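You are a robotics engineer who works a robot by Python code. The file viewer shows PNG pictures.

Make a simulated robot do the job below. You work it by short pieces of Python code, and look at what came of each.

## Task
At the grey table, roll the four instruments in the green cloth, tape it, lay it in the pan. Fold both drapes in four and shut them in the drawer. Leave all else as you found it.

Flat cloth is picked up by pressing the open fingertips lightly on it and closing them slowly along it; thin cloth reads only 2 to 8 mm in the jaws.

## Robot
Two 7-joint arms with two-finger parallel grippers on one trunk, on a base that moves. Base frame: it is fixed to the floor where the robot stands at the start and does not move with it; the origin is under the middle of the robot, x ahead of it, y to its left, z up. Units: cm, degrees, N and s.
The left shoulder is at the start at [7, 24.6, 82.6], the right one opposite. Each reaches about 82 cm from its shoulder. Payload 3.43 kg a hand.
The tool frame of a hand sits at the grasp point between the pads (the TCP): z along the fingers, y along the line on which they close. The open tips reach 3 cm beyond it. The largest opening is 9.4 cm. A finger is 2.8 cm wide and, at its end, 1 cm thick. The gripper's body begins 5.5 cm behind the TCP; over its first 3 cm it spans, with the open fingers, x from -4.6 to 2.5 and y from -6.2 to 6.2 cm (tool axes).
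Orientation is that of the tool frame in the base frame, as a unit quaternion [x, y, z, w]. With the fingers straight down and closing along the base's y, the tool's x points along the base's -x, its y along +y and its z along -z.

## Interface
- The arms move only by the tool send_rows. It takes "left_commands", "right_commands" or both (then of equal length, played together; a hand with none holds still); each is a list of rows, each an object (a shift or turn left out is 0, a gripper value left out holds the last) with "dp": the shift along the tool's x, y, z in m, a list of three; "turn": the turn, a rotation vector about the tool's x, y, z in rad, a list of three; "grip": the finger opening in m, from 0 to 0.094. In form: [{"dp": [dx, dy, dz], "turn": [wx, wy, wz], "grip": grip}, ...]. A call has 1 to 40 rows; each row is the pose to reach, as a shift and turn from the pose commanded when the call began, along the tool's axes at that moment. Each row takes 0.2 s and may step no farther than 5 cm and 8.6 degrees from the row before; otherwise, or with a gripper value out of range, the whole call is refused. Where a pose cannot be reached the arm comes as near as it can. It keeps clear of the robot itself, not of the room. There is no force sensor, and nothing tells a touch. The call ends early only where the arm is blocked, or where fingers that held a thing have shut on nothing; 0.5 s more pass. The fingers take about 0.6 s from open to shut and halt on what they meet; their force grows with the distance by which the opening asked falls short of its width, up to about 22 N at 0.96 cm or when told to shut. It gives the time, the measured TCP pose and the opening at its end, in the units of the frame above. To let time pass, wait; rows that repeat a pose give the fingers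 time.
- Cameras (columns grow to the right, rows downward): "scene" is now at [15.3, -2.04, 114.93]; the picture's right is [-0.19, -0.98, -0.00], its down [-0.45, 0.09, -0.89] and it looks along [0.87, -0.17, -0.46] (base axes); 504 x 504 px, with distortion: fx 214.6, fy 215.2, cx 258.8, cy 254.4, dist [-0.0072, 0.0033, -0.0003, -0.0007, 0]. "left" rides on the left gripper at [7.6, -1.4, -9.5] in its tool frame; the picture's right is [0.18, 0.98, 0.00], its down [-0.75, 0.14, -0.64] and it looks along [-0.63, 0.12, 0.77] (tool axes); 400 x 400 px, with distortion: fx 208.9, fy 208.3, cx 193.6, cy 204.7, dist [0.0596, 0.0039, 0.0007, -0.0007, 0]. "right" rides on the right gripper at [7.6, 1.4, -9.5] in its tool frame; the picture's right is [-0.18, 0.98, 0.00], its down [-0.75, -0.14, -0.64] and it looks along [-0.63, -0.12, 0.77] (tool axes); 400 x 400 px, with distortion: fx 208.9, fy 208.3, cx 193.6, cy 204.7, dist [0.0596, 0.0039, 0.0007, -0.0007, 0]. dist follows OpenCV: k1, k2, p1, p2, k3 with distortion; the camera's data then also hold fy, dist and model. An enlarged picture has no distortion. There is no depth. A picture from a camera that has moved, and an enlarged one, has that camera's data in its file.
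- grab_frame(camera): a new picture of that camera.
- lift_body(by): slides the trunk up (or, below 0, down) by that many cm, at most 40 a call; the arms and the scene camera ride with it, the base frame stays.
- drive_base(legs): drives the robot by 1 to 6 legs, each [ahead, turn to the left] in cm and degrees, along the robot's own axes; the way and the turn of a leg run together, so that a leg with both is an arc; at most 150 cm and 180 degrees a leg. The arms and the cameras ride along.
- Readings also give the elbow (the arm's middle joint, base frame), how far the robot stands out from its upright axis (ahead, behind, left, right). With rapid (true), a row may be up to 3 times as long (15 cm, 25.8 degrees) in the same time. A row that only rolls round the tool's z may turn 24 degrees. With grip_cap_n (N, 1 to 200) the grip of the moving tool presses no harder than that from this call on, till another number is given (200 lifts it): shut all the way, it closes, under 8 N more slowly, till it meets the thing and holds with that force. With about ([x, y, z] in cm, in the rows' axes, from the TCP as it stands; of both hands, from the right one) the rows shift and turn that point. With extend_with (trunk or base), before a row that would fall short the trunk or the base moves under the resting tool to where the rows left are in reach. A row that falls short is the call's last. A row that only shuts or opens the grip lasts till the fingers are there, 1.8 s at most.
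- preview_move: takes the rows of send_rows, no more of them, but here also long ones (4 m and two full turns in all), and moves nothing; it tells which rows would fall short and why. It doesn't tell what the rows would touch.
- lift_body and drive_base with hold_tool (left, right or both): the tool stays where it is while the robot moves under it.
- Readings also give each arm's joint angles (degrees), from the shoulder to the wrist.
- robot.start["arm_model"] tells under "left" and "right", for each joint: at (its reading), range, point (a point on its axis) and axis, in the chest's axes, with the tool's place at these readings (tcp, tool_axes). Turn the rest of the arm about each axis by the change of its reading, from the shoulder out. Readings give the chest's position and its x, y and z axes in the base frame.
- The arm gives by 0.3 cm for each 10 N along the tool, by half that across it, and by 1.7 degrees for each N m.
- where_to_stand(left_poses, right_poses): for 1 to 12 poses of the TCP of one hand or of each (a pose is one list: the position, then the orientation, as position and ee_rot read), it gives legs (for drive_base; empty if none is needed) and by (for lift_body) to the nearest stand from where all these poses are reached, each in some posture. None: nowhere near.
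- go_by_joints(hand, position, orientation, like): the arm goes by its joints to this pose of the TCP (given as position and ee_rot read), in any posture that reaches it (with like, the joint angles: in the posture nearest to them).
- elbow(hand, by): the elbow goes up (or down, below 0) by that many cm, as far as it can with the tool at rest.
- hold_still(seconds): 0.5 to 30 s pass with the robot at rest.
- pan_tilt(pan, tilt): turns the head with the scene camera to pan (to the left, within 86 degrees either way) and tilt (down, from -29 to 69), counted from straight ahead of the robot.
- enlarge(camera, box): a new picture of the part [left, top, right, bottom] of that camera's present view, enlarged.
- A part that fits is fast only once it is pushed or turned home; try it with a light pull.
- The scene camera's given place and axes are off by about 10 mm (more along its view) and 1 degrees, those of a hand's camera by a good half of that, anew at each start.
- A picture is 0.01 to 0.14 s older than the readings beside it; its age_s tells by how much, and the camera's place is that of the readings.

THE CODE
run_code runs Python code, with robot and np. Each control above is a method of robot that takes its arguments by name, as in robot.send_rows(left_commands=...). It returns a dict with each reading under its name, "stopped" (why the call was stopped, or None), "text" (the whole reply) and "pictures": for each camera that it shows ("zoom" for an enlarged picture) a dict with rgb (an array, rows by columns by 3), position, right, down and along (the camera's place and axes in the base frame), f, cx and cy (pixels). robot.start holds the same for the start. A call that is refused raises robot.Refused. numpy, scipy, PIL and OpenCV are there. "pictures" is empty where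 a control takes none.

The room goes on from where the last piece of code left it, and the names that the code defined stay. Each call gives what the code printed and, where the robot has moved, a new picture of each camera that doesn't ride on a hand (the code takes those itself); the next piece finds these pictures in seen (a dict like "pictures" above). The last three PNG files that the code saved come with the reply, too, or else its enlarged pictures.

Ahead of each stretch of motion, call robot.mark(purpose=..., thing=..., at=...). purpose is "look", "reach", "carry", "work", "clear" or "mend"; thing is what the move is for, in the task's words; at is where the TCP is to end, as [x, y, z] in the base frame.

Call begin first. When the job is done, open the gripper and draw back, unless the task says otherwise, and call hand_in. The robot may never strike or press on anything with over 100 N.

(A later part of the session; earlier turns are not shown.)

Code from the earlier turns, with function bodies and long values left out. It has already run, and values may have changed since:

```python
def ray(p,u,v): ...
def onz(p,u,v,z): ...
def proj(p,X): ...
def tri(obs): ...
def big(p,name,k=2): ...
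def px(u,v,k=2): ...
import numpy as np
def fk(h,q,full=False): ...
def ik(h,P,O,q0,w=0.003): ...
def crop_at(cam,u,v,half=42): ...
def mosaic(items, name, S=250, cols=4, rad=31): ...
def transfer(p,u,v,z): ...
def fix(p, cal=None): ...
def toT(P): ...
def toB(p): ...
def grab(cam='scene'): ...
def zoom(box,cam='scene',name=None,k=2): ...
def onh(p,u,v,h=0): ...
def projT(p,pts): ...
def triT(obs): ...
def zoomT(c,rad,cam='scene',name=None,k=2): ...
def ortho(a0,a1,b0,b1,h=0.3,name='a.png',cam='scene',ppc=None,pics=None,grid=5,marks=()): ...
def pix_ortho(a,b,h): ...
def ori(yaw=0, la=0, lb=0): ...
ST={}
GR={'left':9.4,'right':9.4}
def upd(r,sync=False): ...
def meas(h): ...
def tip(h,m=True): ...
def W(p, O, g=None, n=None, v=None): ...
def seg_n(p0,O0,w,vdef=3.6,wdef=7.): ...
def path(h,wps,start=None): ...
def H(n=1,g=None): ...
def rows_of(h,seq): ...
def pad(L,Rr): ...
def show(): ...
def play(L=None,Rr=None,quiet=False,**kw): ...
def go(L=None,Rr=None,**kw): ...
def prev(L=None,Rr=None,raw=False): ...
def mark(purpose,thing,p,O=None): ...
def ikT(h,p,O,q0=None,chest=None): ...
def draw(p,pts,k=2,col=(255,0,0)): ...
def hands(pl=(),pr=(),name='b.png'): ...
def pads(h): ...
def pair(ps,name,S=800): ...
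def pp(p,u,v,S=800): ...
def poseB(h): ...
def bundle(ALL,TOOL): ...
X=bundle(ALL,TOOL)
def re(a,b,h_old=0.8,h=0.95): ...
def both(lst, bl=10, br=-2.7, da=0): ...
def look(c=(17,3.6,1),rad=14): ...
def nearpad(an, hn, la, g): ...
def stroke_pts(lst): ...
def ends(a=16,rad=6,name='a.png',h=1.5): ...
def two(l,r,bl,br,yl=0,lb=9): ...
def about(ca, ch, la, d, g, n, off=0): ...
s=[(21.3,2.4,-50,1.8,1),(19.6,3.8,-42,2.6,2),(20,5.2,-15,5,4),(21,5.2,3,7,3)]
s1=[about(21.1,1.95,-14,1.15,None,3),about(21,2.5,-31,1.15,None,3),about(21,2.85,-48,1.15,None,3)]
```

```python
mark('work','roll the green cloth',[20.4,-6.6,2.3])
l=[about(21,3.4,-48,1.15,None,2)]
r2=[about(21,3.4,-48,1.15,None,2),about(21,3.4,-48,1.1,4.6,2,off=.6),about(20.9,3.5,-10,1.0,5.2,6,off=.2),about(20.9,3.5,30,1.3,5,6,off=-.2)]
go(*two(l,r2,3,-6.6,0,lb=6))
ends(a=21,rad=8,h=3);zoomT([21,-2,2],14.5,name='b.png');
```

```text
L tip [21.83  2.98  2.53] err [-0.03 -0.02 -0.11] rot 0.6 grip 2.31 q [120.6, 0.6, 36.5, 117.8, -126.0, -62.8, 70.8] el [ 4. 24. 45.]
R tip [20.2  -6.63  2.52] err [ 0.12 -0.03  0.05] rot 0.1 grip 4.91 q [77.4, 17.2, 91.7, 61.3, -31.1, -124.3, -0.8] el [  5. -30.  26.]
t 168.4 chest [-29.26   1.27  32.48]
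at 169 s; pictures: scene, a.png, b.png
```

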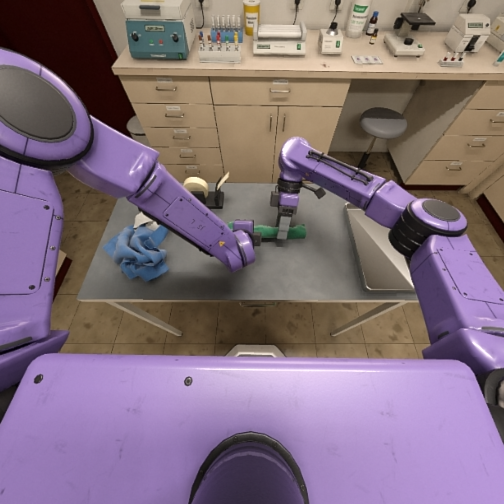

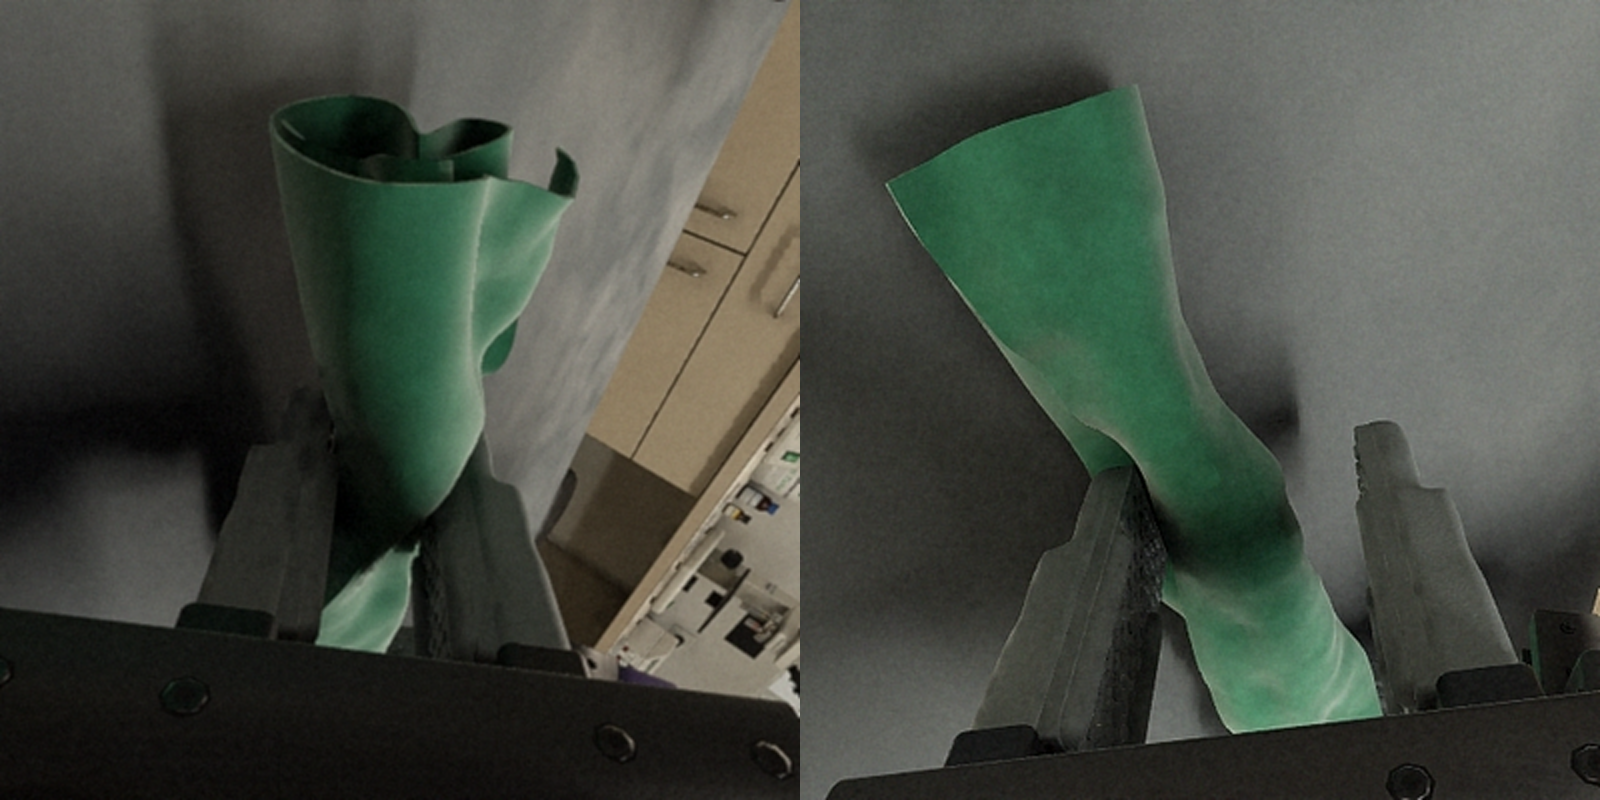

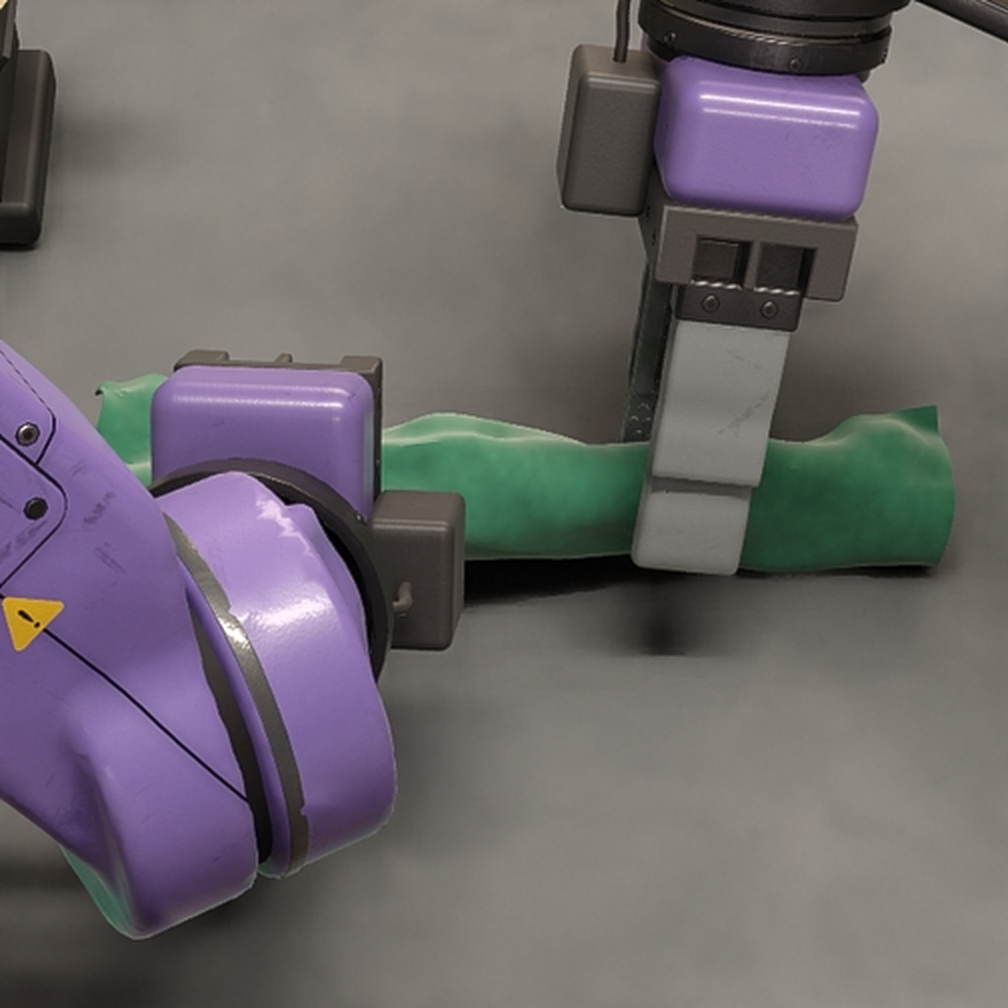

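```python
zz=zoomT([21,-2,2],14.5);print([onh(zz,*px(630,v),1.9) for v in(440,555)])
mark('work','roll the green cloth',[21.3,-6.6,.6])
r2=[(21.0,1.6,18,5.4,2),(21.3,.75,9,5.4,2),(21.2,.5,10,0,7),(21.2,.5,10,None,3)]
go(None,two([],r2,3,-6.6,0,lb=6)[1])
assert ST['right_gripper_width']>1.3
l=[about(21,3.1,-48,1.15,None,1),about(21,3.1,-47,1.0,4.2,2,off=.6),(19.8,3.2,-30,5,3),(20.4,3.2,-8,6,3),(21.2,2.6,8,6,3)]
go(two(l,[],3,-6.6,0,lb=6)[0])
ends(a=21,rad=8,h=2);zoomT([21,-2,2],14.5,name='b.png');
```

```text
[array([23.22, -5.68,  1.9 ]), array([19.21, -5.52,  1.9 ])]
STOPPED stopped in row 5 (left hand): the held thing left the tool; the commanded pose is now the measured one
L tip [21.88  2.99  2.59] err [0. 0. 0.] rot 0.0 grip 0.62 q [120.7, 0.7, 36.6, 117.9, -126.1, -63.2, 71.4] el [ 4. 24. 45.]
R tip [21.31 -6.59  0.71] err [0. 0. 0.] rot 0.0 grip 4.8 q [74.7, 27.4, 94.4, 83.4, -59.5, -104.1, -2.6] el [  3. -35.  25.]
t 170.0 chest [-29.26   1.28  32.4 ]
Traceback (most recent call last):
  File "code60", line 5, in <module>
    go(None,two([],r2,3,-6.6,0,lb=6)[1])
    ~~^^^^^^^^^^^^^^^^^^^^^^^^^^^^^^^^^^
RuntimeError: stopped
at 170 s; pictures: scene, 446_zoom.png
```

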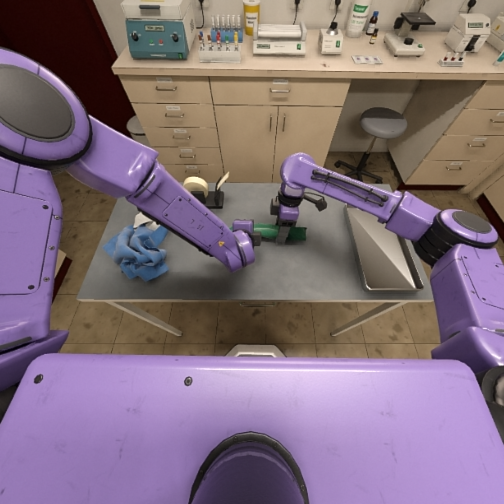

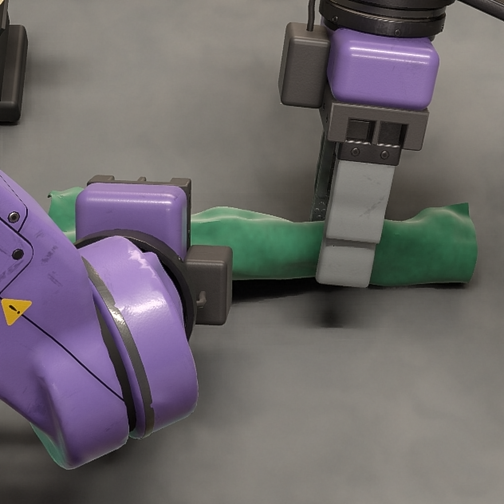

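```python
ends(a=21.5,rad=8,h=2);zoomT([21,-2,2],14.5,name='b.png');print(GR)
```

```text
{'left': 0.0, 'right': 0.0}
at 172 s; pictures: a.png, b.png
```

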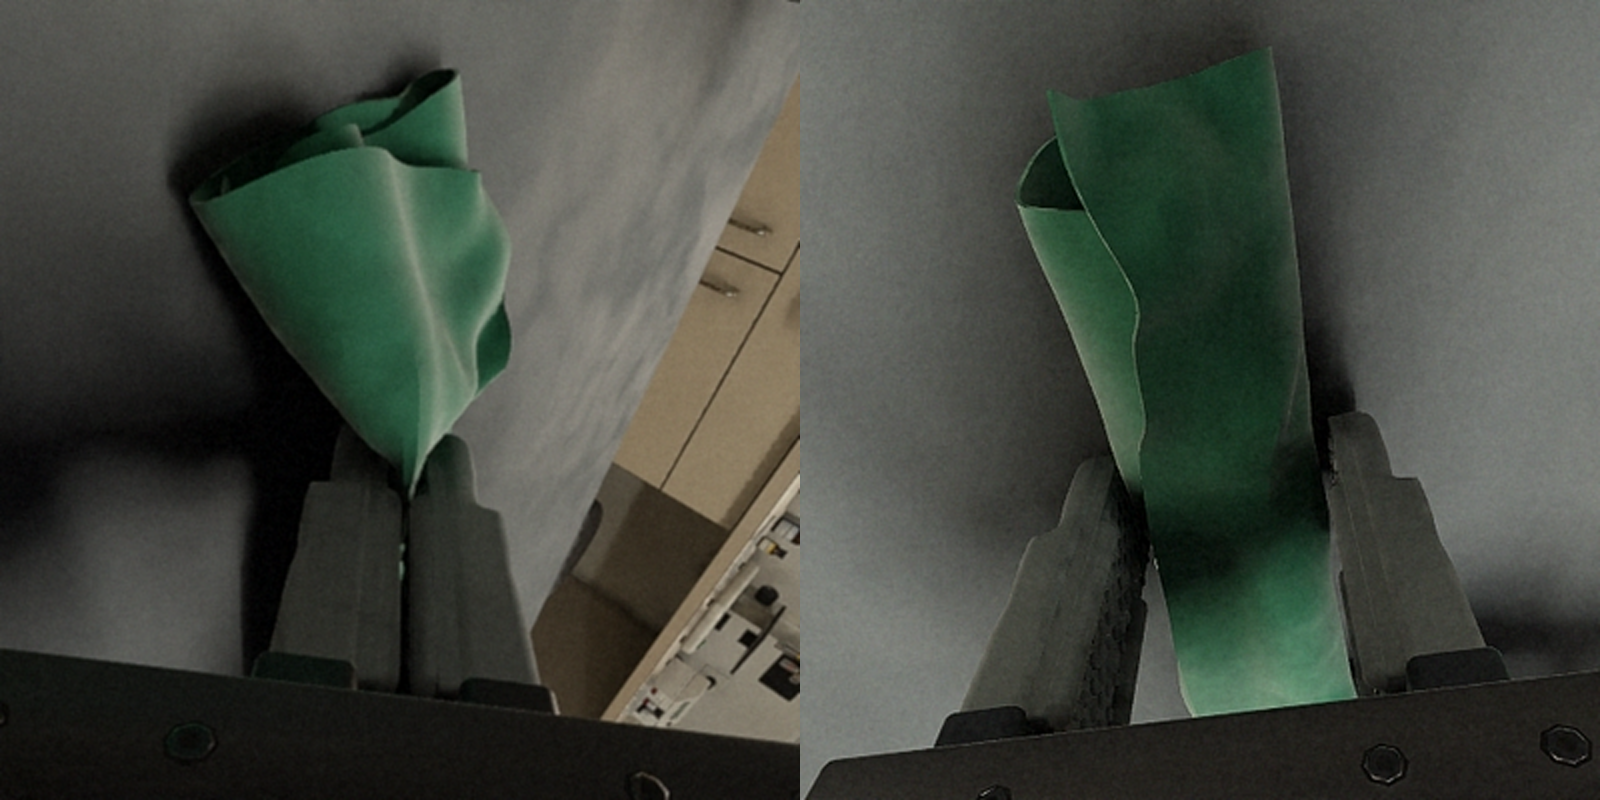

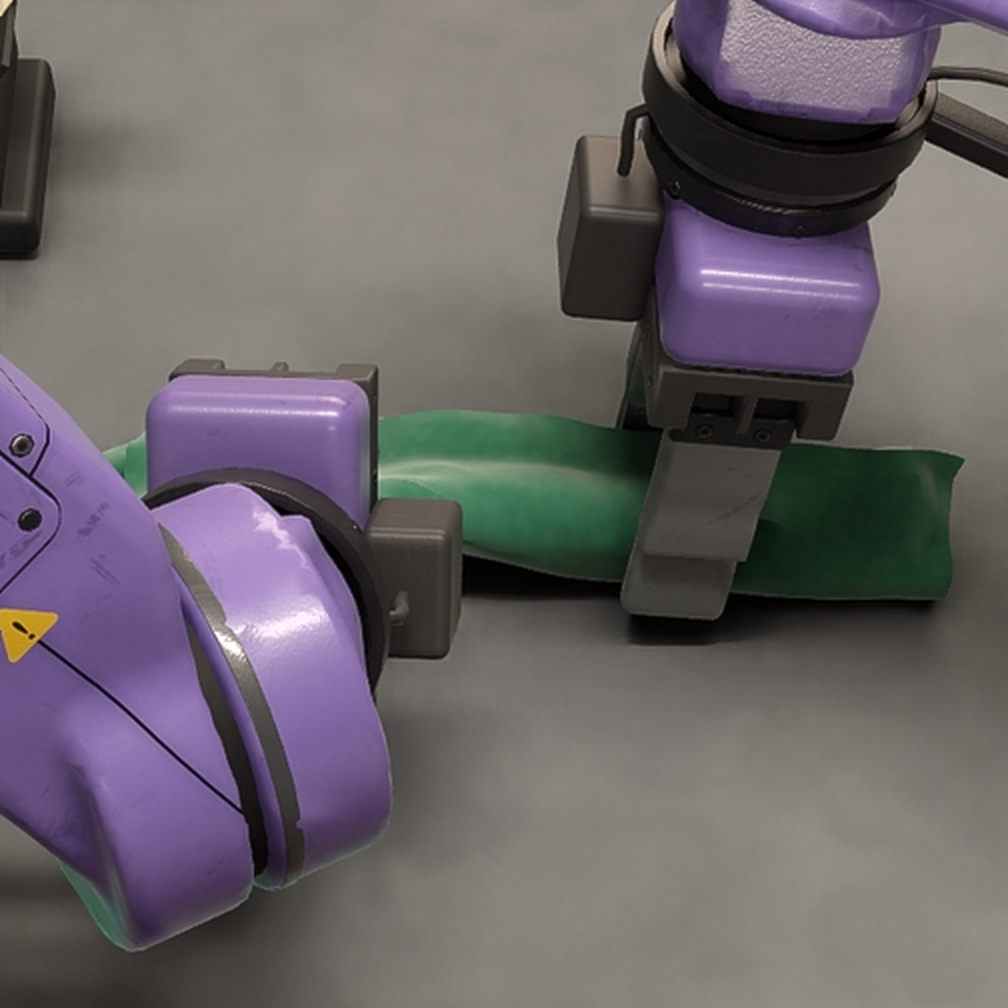

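```python
GR['right']=4.8
mark('clear','the roll',[20.5,3,6])
l=[(21.9,2.3,-48,1.8,1),(21.9,2.3,-48,None,1),(20,3.9,-40,2.6,2),(20.4,5.8,-15,5,4),(21.5,6,3,6.5,3)]
r2=[(21.3,.8,9,5.8,2),(21.4,4.5,6,6.2,3),(21.5,6,3,6.5,3)]
go(*two(l,r2,3,-6.6,0,lb=6))
ends(a=21.5,rad=8,h=1.5);zoomT([21,-2,2],14.5,name='b.png');ortho(12,30,-18,14,h=1.5,name='c.png',grid=2);
```

```text
L tip [21.48  2.93  6.03] err [-0.02 -0.07  0.03] rot 0.2 grip 6.49 q [115.2, 12.6, 50.2, 87.4, -34.6, -67.5, -16.0] el [ 5. 30. 43.]
R tip [21.48 -6.64  6.02] err [-0.02 -0.04  0.02] rot 0.1 grip 6.4 q [80.0, 31.0, 95.3, 91.8, -59.8, -105.0, 2.6] el [  3. -36.  28.]
t 175.2 chest [-29.28   1.25  32.42]
c.png: a=30-y/40.62, b=14-x/40.62
at 175 s; pictures: scene, a.png, b.png, c.png
```

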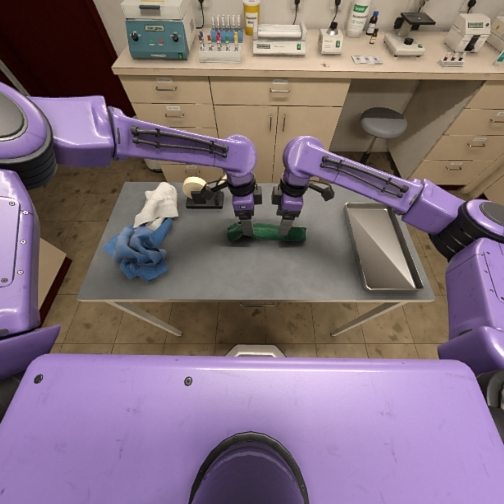

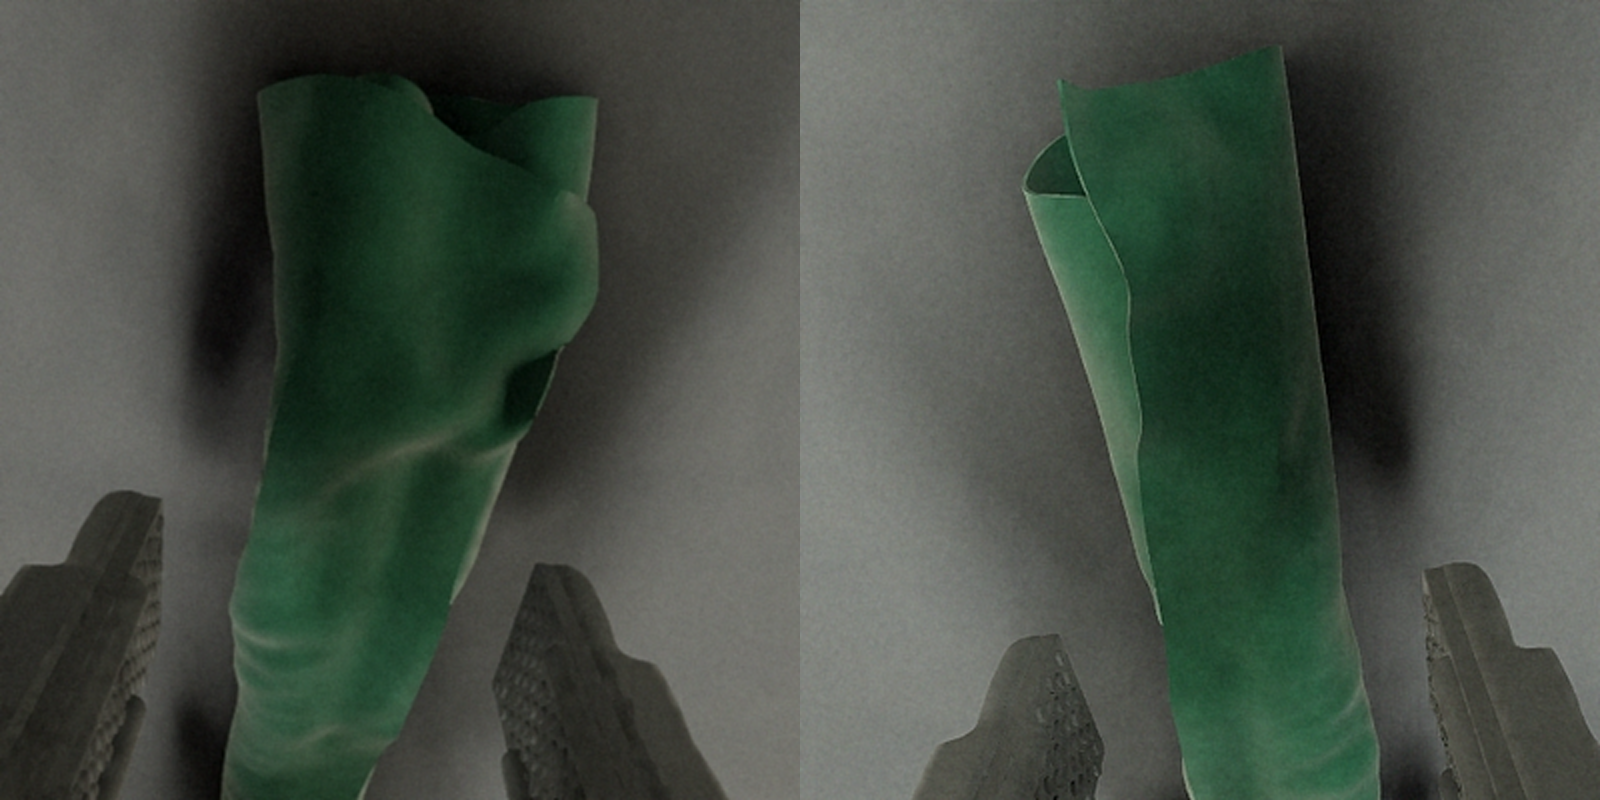

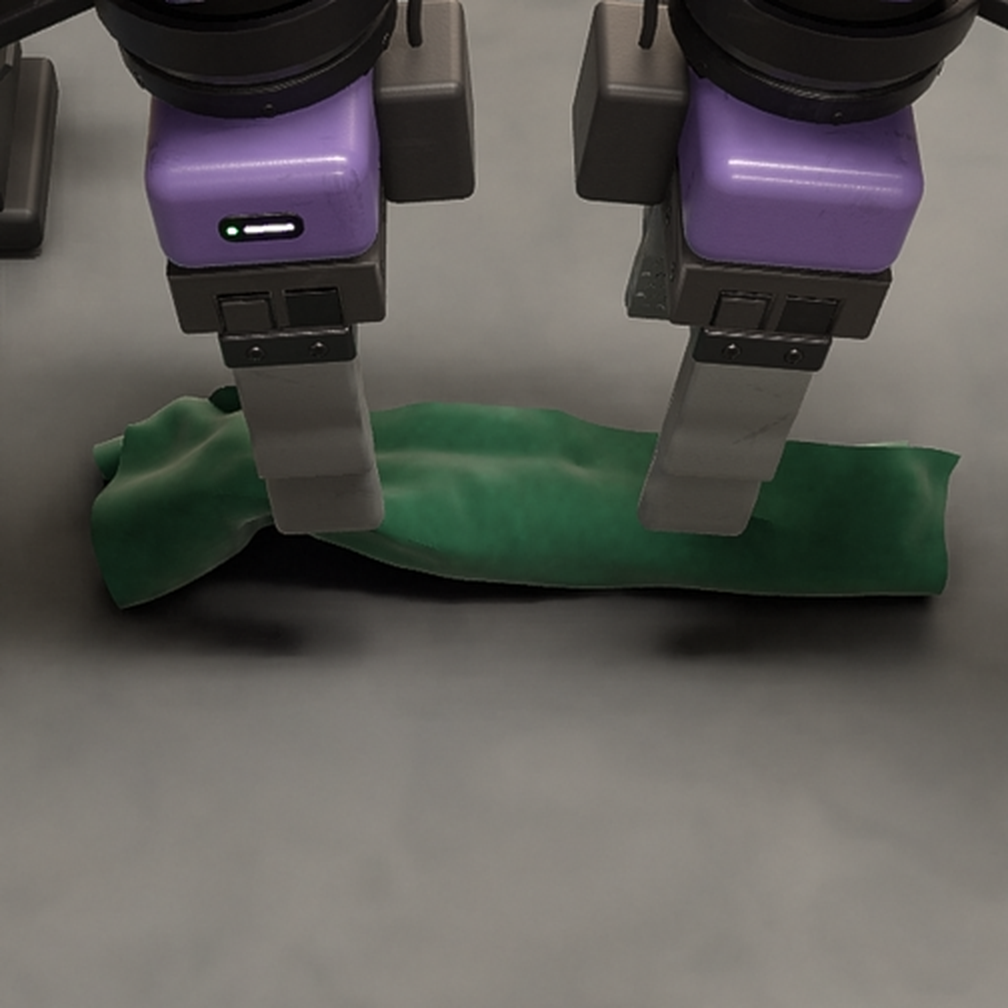

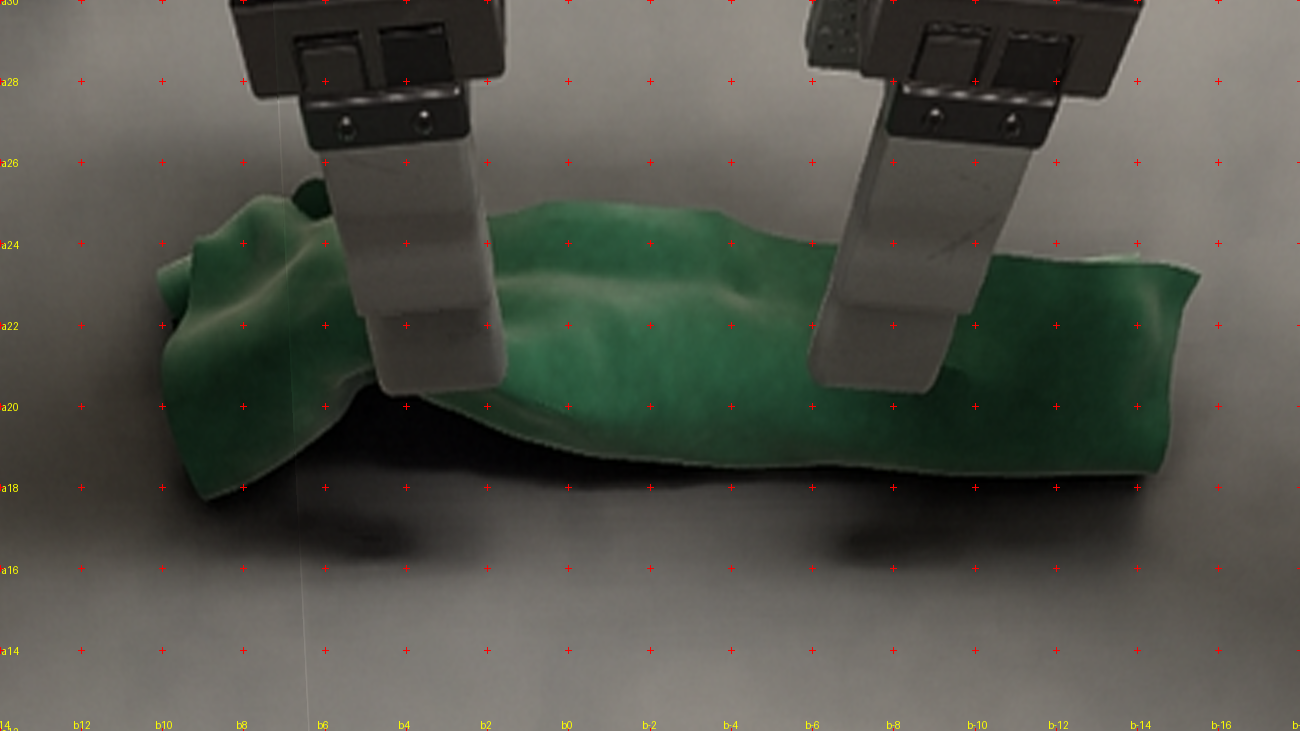

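```python
mark('work','roll the green cloth',[21,3,.3])
c1=[(21.3,3.5,0,6.2,2),(21.3,.35,0,None,3),(21.0,.25,3,0,9),(21.0,.25,3,None,3)]
go(*two(c1,c1,3,-6.6,0,lb=6),grip_cap_n=14)
assert min(ST['right_gripper_width'],ST['left_gripper_width'])>1.3
s1=[about(21,1.9,-13,1.15,None,3),about(21,2.4,-29,1.15,None,3),about(21,2.65,-44,1.15,None,3)]
go(*two(s1,s1,3,-6.6,0,lb=6))
ends(a=21,rad=8,h=2.5);zoomT([21,-2,2],14.5,name='b.png');
```

```text
L tip [21.07  3.01  0.36] err [0.07 0.01 0.11] rot 0.4 grip 1.96 q [109.3, 10.9, 47.8, 86.4, -41.1, -60.7, -16.4] el [ 6. 29. 40.]
R tip [20.95 -6.62  0.32] err [-0.05 -0.02  0.07] rot 0.1 grip 2.0 q [74.3, 30.6, 93.6, 90.6, -67.6, -98.6, -1.1] el [  3. -36.  25.]
t 178.6 chest [-29.33   1.27  32.37]
L tip [21.78  3.    1.85] err [-0.02  0.    0.03] rot 0.3 grip 1.94 q [124.2, -3.7, 33.6, 116.6, -125.1, -53.9, 71.6] el [ 3. 22. 47.]
R tip [21.64 -6.57  1.8 ] err [-0.15  0.03 -0.02] rot 0.3 grip 1.98 q [66.4, 42.3, 86.4, 121.7, -134.2, -85.9, 22.7] el [ -2. -41.  23.]
t 181.0 chest [-29.28   1.27  32.43]
at 182 s; pictures: scene, a.png, b.png
```

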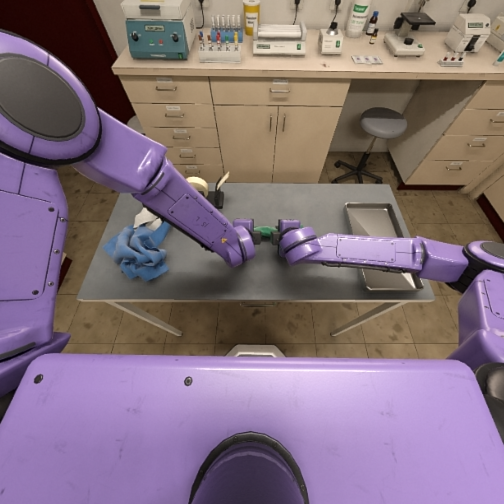

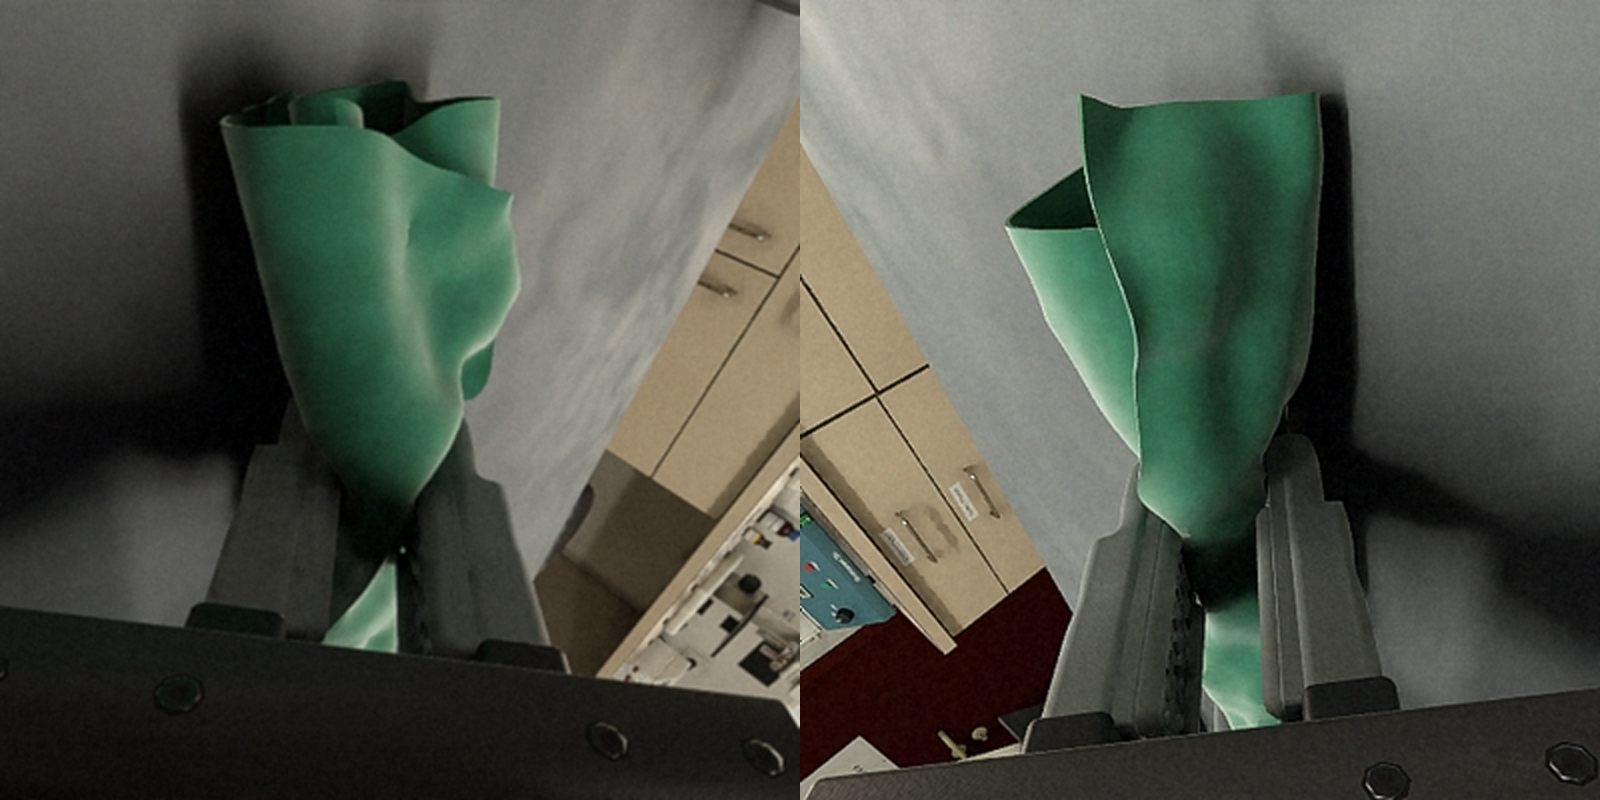

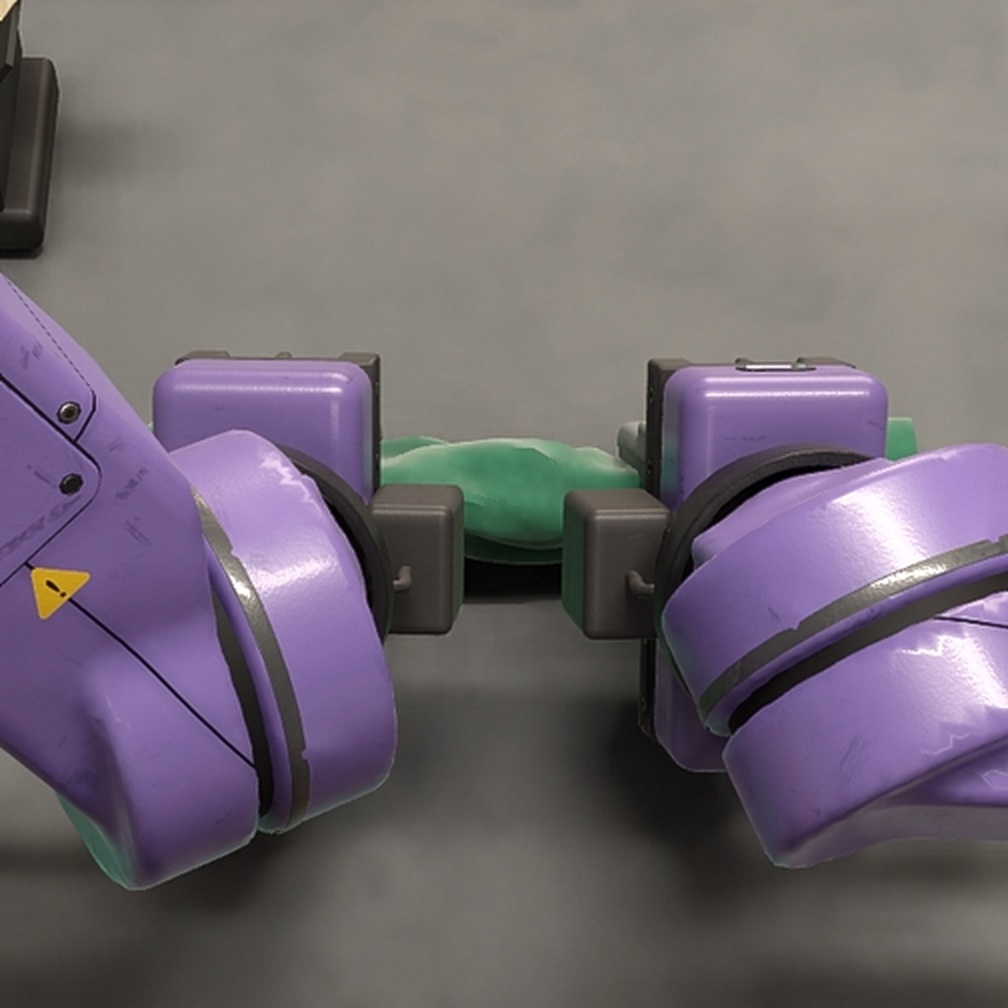

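```python
mark('clear','the roll',[20,3,7])
s=[(21.4,2.45,-43,3.6,2),(19.9,2.6,-34,4.8,3),(19.6,4.6,-14,6,3),(20,7,0,6,3)]
Lw,Rw=two(s,s,3,-6.6,0,lb=6)
Lw+=[W([15,16,11],ori(-70,0,0),g=1.5,n=5)];Rw+=[W([25,-8,14],ori(60,0,-14),g=3,n=5)]
go(Lw,Rw)
hands(name='a.png');SR=zoomT([21,-2,2],14.5,name='b.png');ortho(12,30,-18,14,h=1.8,name='c.png',grid=2);
```

```text
L tip [14.97 15.96 11.05] err [-0.03 -0.04  0.05] rot 0.4 grip 1.54 q [141.6, 26.3, 33.1, 116.4, -36.4, -61.5, 0.8] el [-3. 37. 52.]
R tip [24.98 -8.03 13.98] err [-0.02 -0.03 -0.02] rot 0.3 grip 2.97 q [86.4, 35.0, 99.0, 89.0, -52.1, -103.4, 25.4] el [  2. -38.  31.]
t 185.8 chest [-29.27   1.26  32.61]
c.png: a=30-y/40.62, b=14-x/40.62
at 186 s; pictures: scene, a.png, b.png, c.png
```

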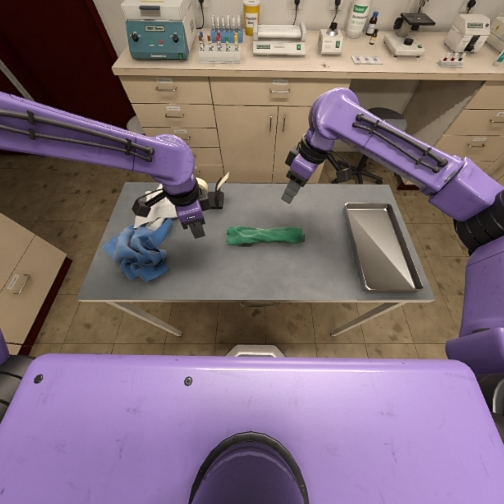

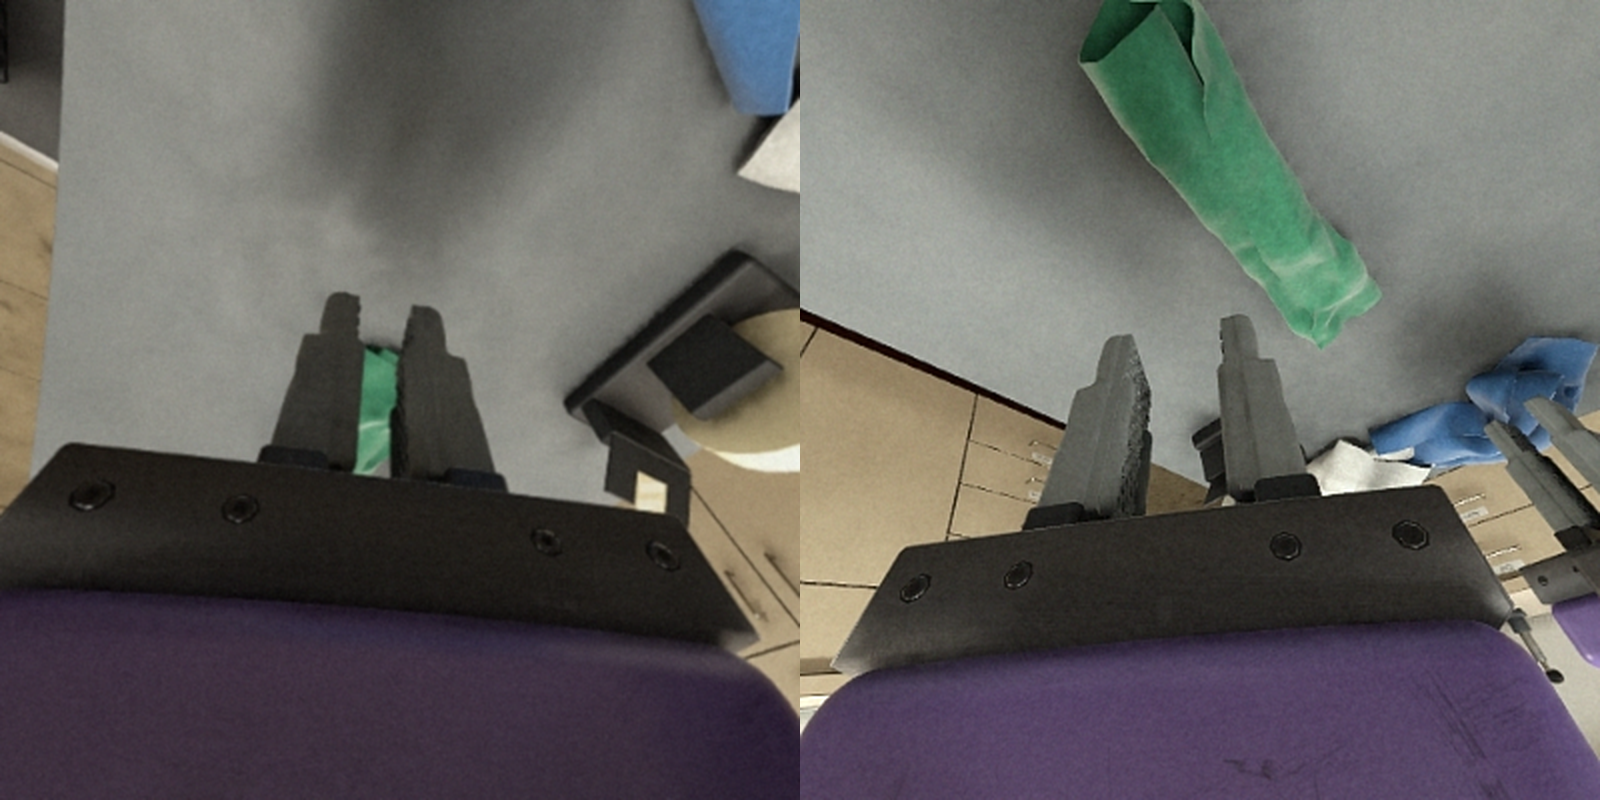

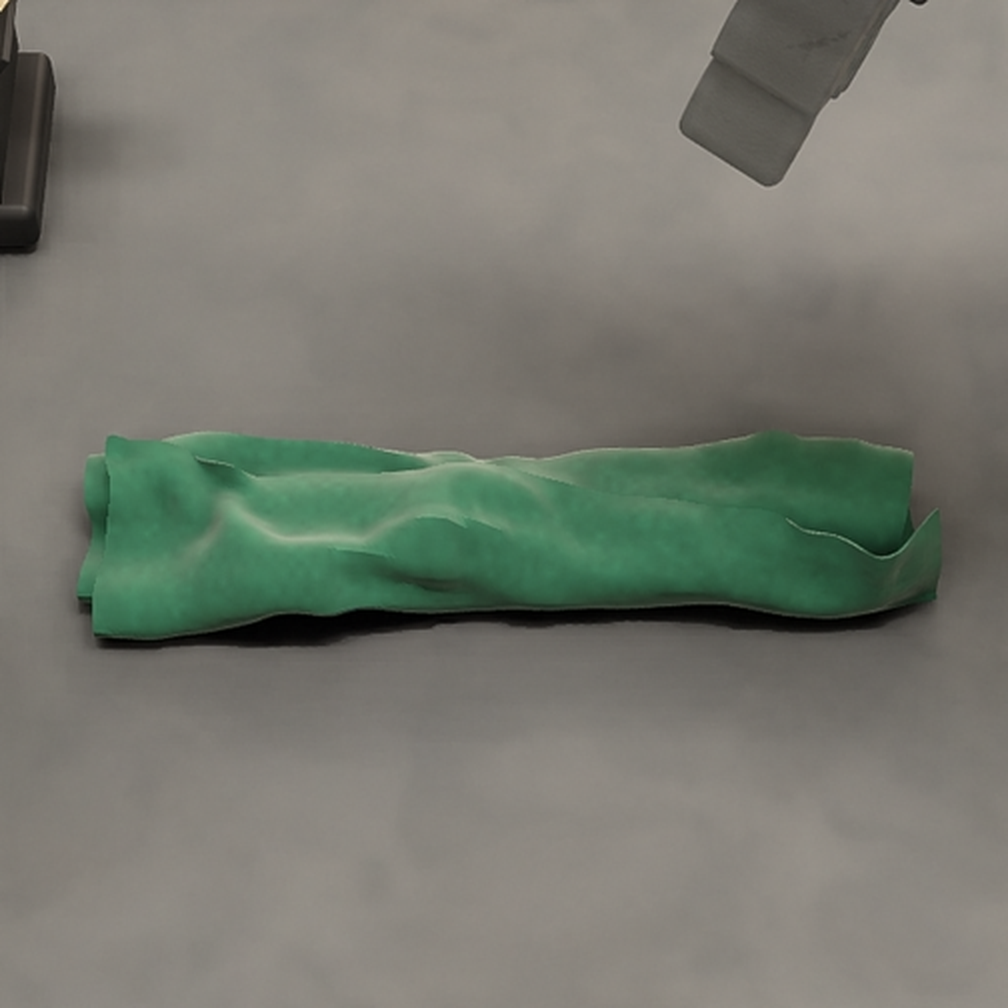

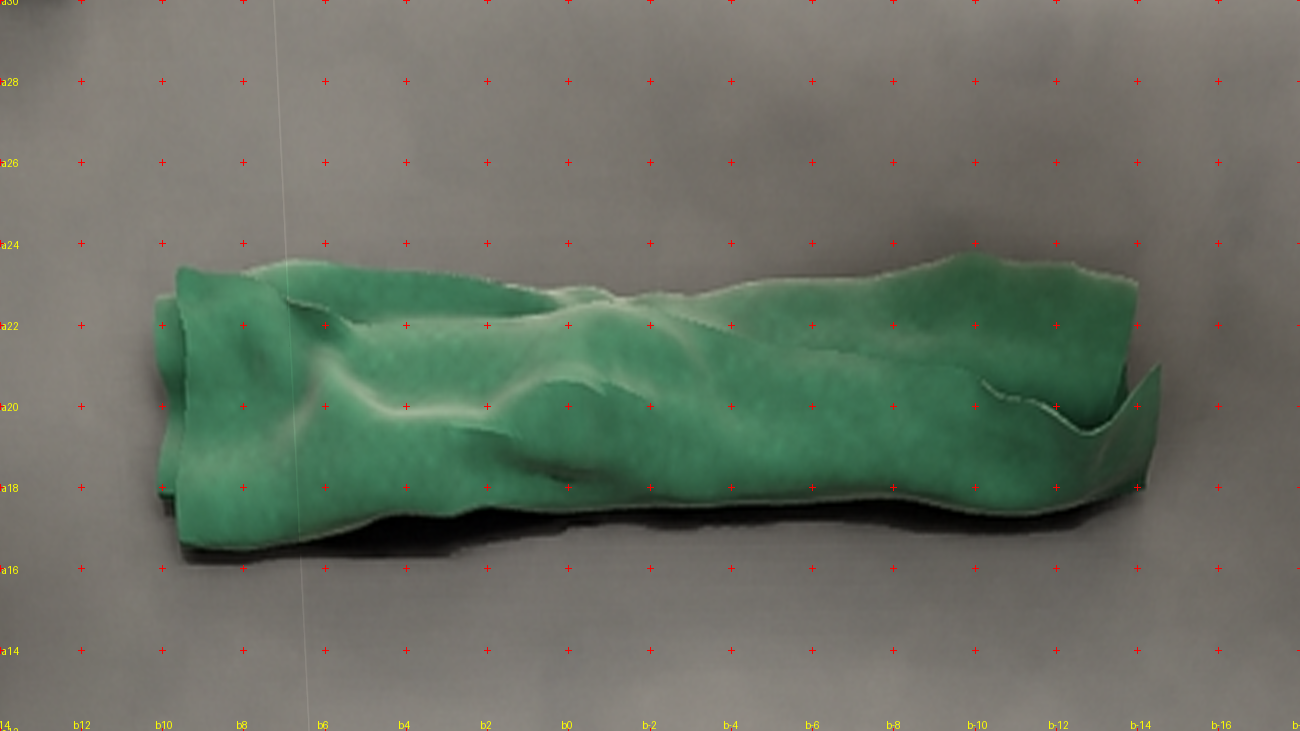

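```python
RZ=zoomT([20.5,-9,1.5],7,'right',name='c.png')
tpc=(toT(X['tipN'])+toT(X['tipF']))/2;td=toT(X['tipN'])-toT(X['rootN']);td/=np.linalg.norm(td);print(tpc,td)
OT=ori(0,0,-37.8)
mark('reach','tape',tpc+1.5*td,OT)
go(None,[W(tpc+4*td+[-1,0,0],OT,g=2.6,n=10),W(tpc+1.2*td,OT,n=3)])
T1=zoomT(tpc,4.5,'right');T2=zoomT(tpc,7)
pts=[toT(X[n]) for n in('tipN','tipF','rootN')]+pads('right')
pair([draw(T1,pts),draw(T2,pts)],'a.png')
```

```text
[35.29  9.3  12.33] [ 0.01 -0.61  0.79]
L tip [14.95 16.02 11.01] err [-0.05  0.02  0.01] rot 0.4 grip 1.54 q [141.8, 26.3, 33.1, 116.5, -36.3, -61.6, 0.8] el [-3. 37. 52.]
R tip [35.23  8.61 13.31] err [-0.06  0.04  0.03] rot 0.1 grip 2.66 q [85.2, 2.1, 98.1, 39.2, -43.4, -83.1, 54.3] el [  6. -22.  30.]
t 188.9 chest [-29.28   1.31  32.49]
at 189 s; pictures: scene, c.png, a.png
```

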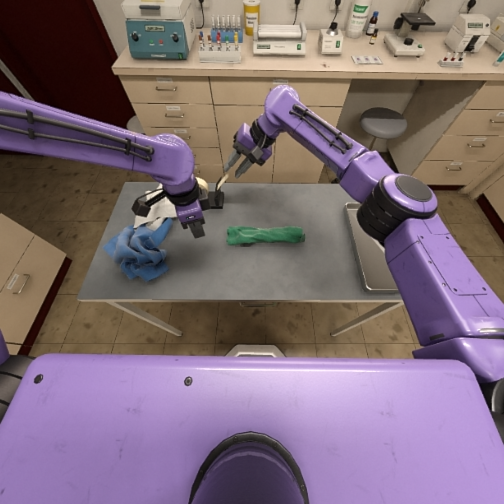

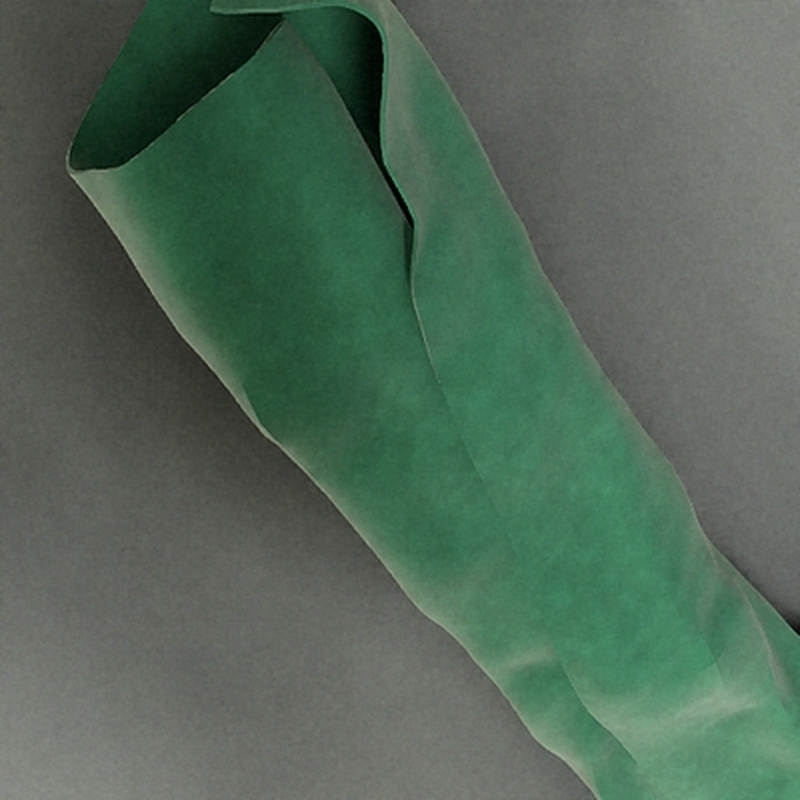

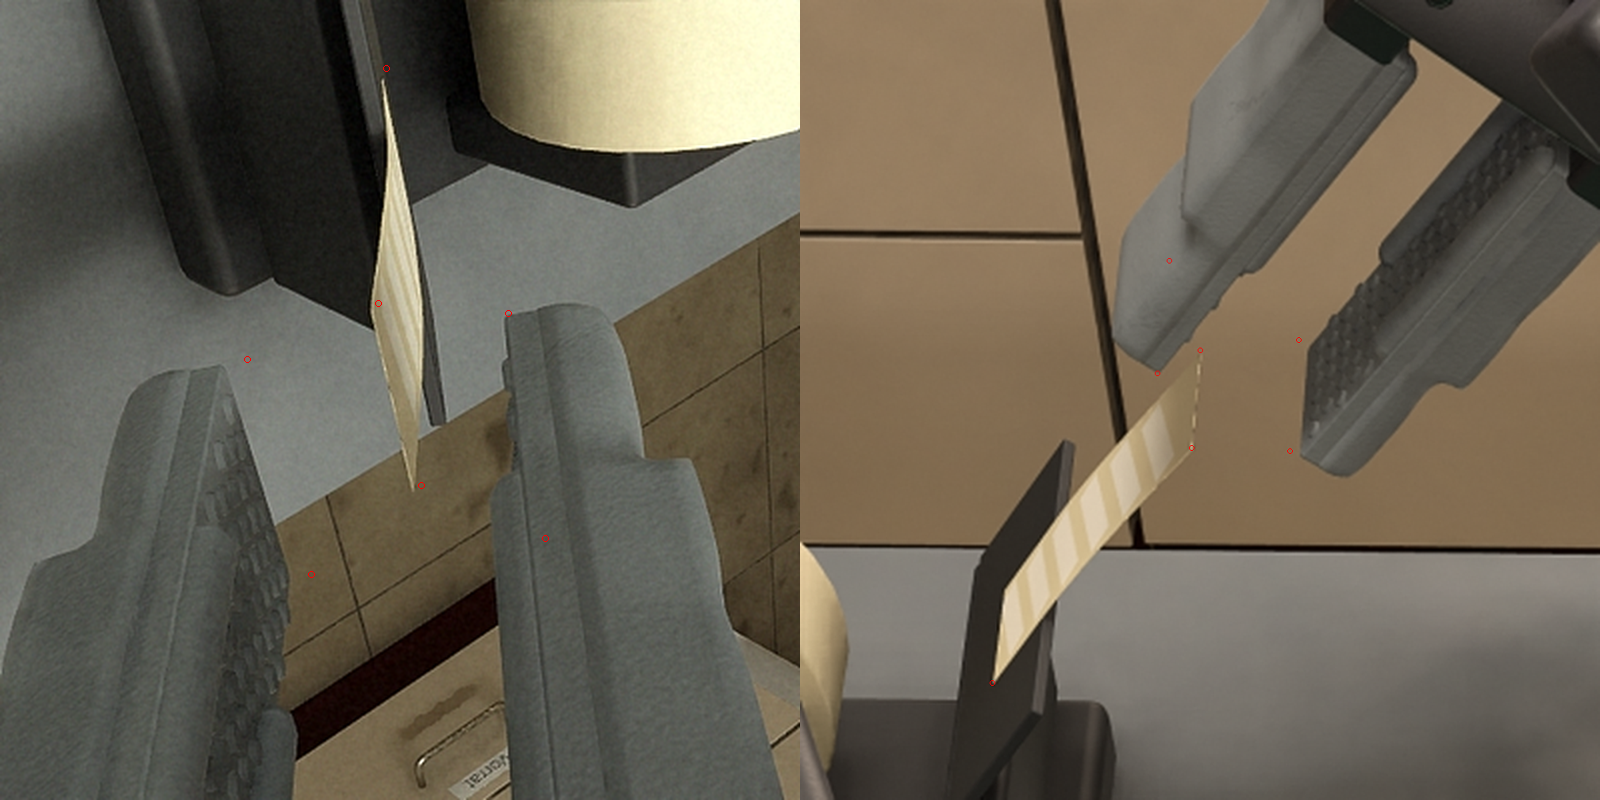

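```python
tn=np.array([0,.789,.614])
gp=tpc-1.15*td+[.05,0,0]
mark('reach','tape',gp,OT)
go(None,[W(gp,OT,n=2),H(1),H(4,g=0),H(2)],grip_cap_n=200)
mark('work','peel the tape off the dispenser',gp+2.2*tn+.3*td,OT)
go(None,[W(gp+2.2*tn+.0*td,ori(0,0,-18),n=5)])
T1=zoomT([35.3,12,10],6,'right');T2=zoomT([35.3,14,8],11);pair([T1,T2],'a.png')
```

```text
L tip [14.95 16.   11.01] err [-0.05 -0.    0.01] rot 0.4 grip 1.54 q [141.8, 26.4, 33.1, 116.5, -36.3, -61.6, 0.8] el [-3. 37. 52.]
R tip [35.27 10.02 11.39] err [-0.06  0.   -0.04] rot 0.2 grip 0.15 q [83.9, -1.5, 97.1, 34.6, -43.6, -81.3, 51.7] el [  6. -20.  30.]
t 191.3 chest [-29.26   1.3   32.49]
L tip [15. 16. 11.] err [-0. -0.  0.] rot 0.4 grip 1.54 q [141.8, 26.4, 33.1, 116.5, -36.2, -61.7, 0.8] el [-3. 37. 52.]
R tip [35.29 10.93 12.  ] err [-0.04 -0.82 -0.77] rot 10.1 grip 0.15 q [88.5, -18.0, 94.7, 10.2, -42.5, -92.1, 51.7] el [  4. -12.  32.]
t 192.7 chest [-29.23   1.3   32.45]
at 193 s; pictures: scene, a.png
```

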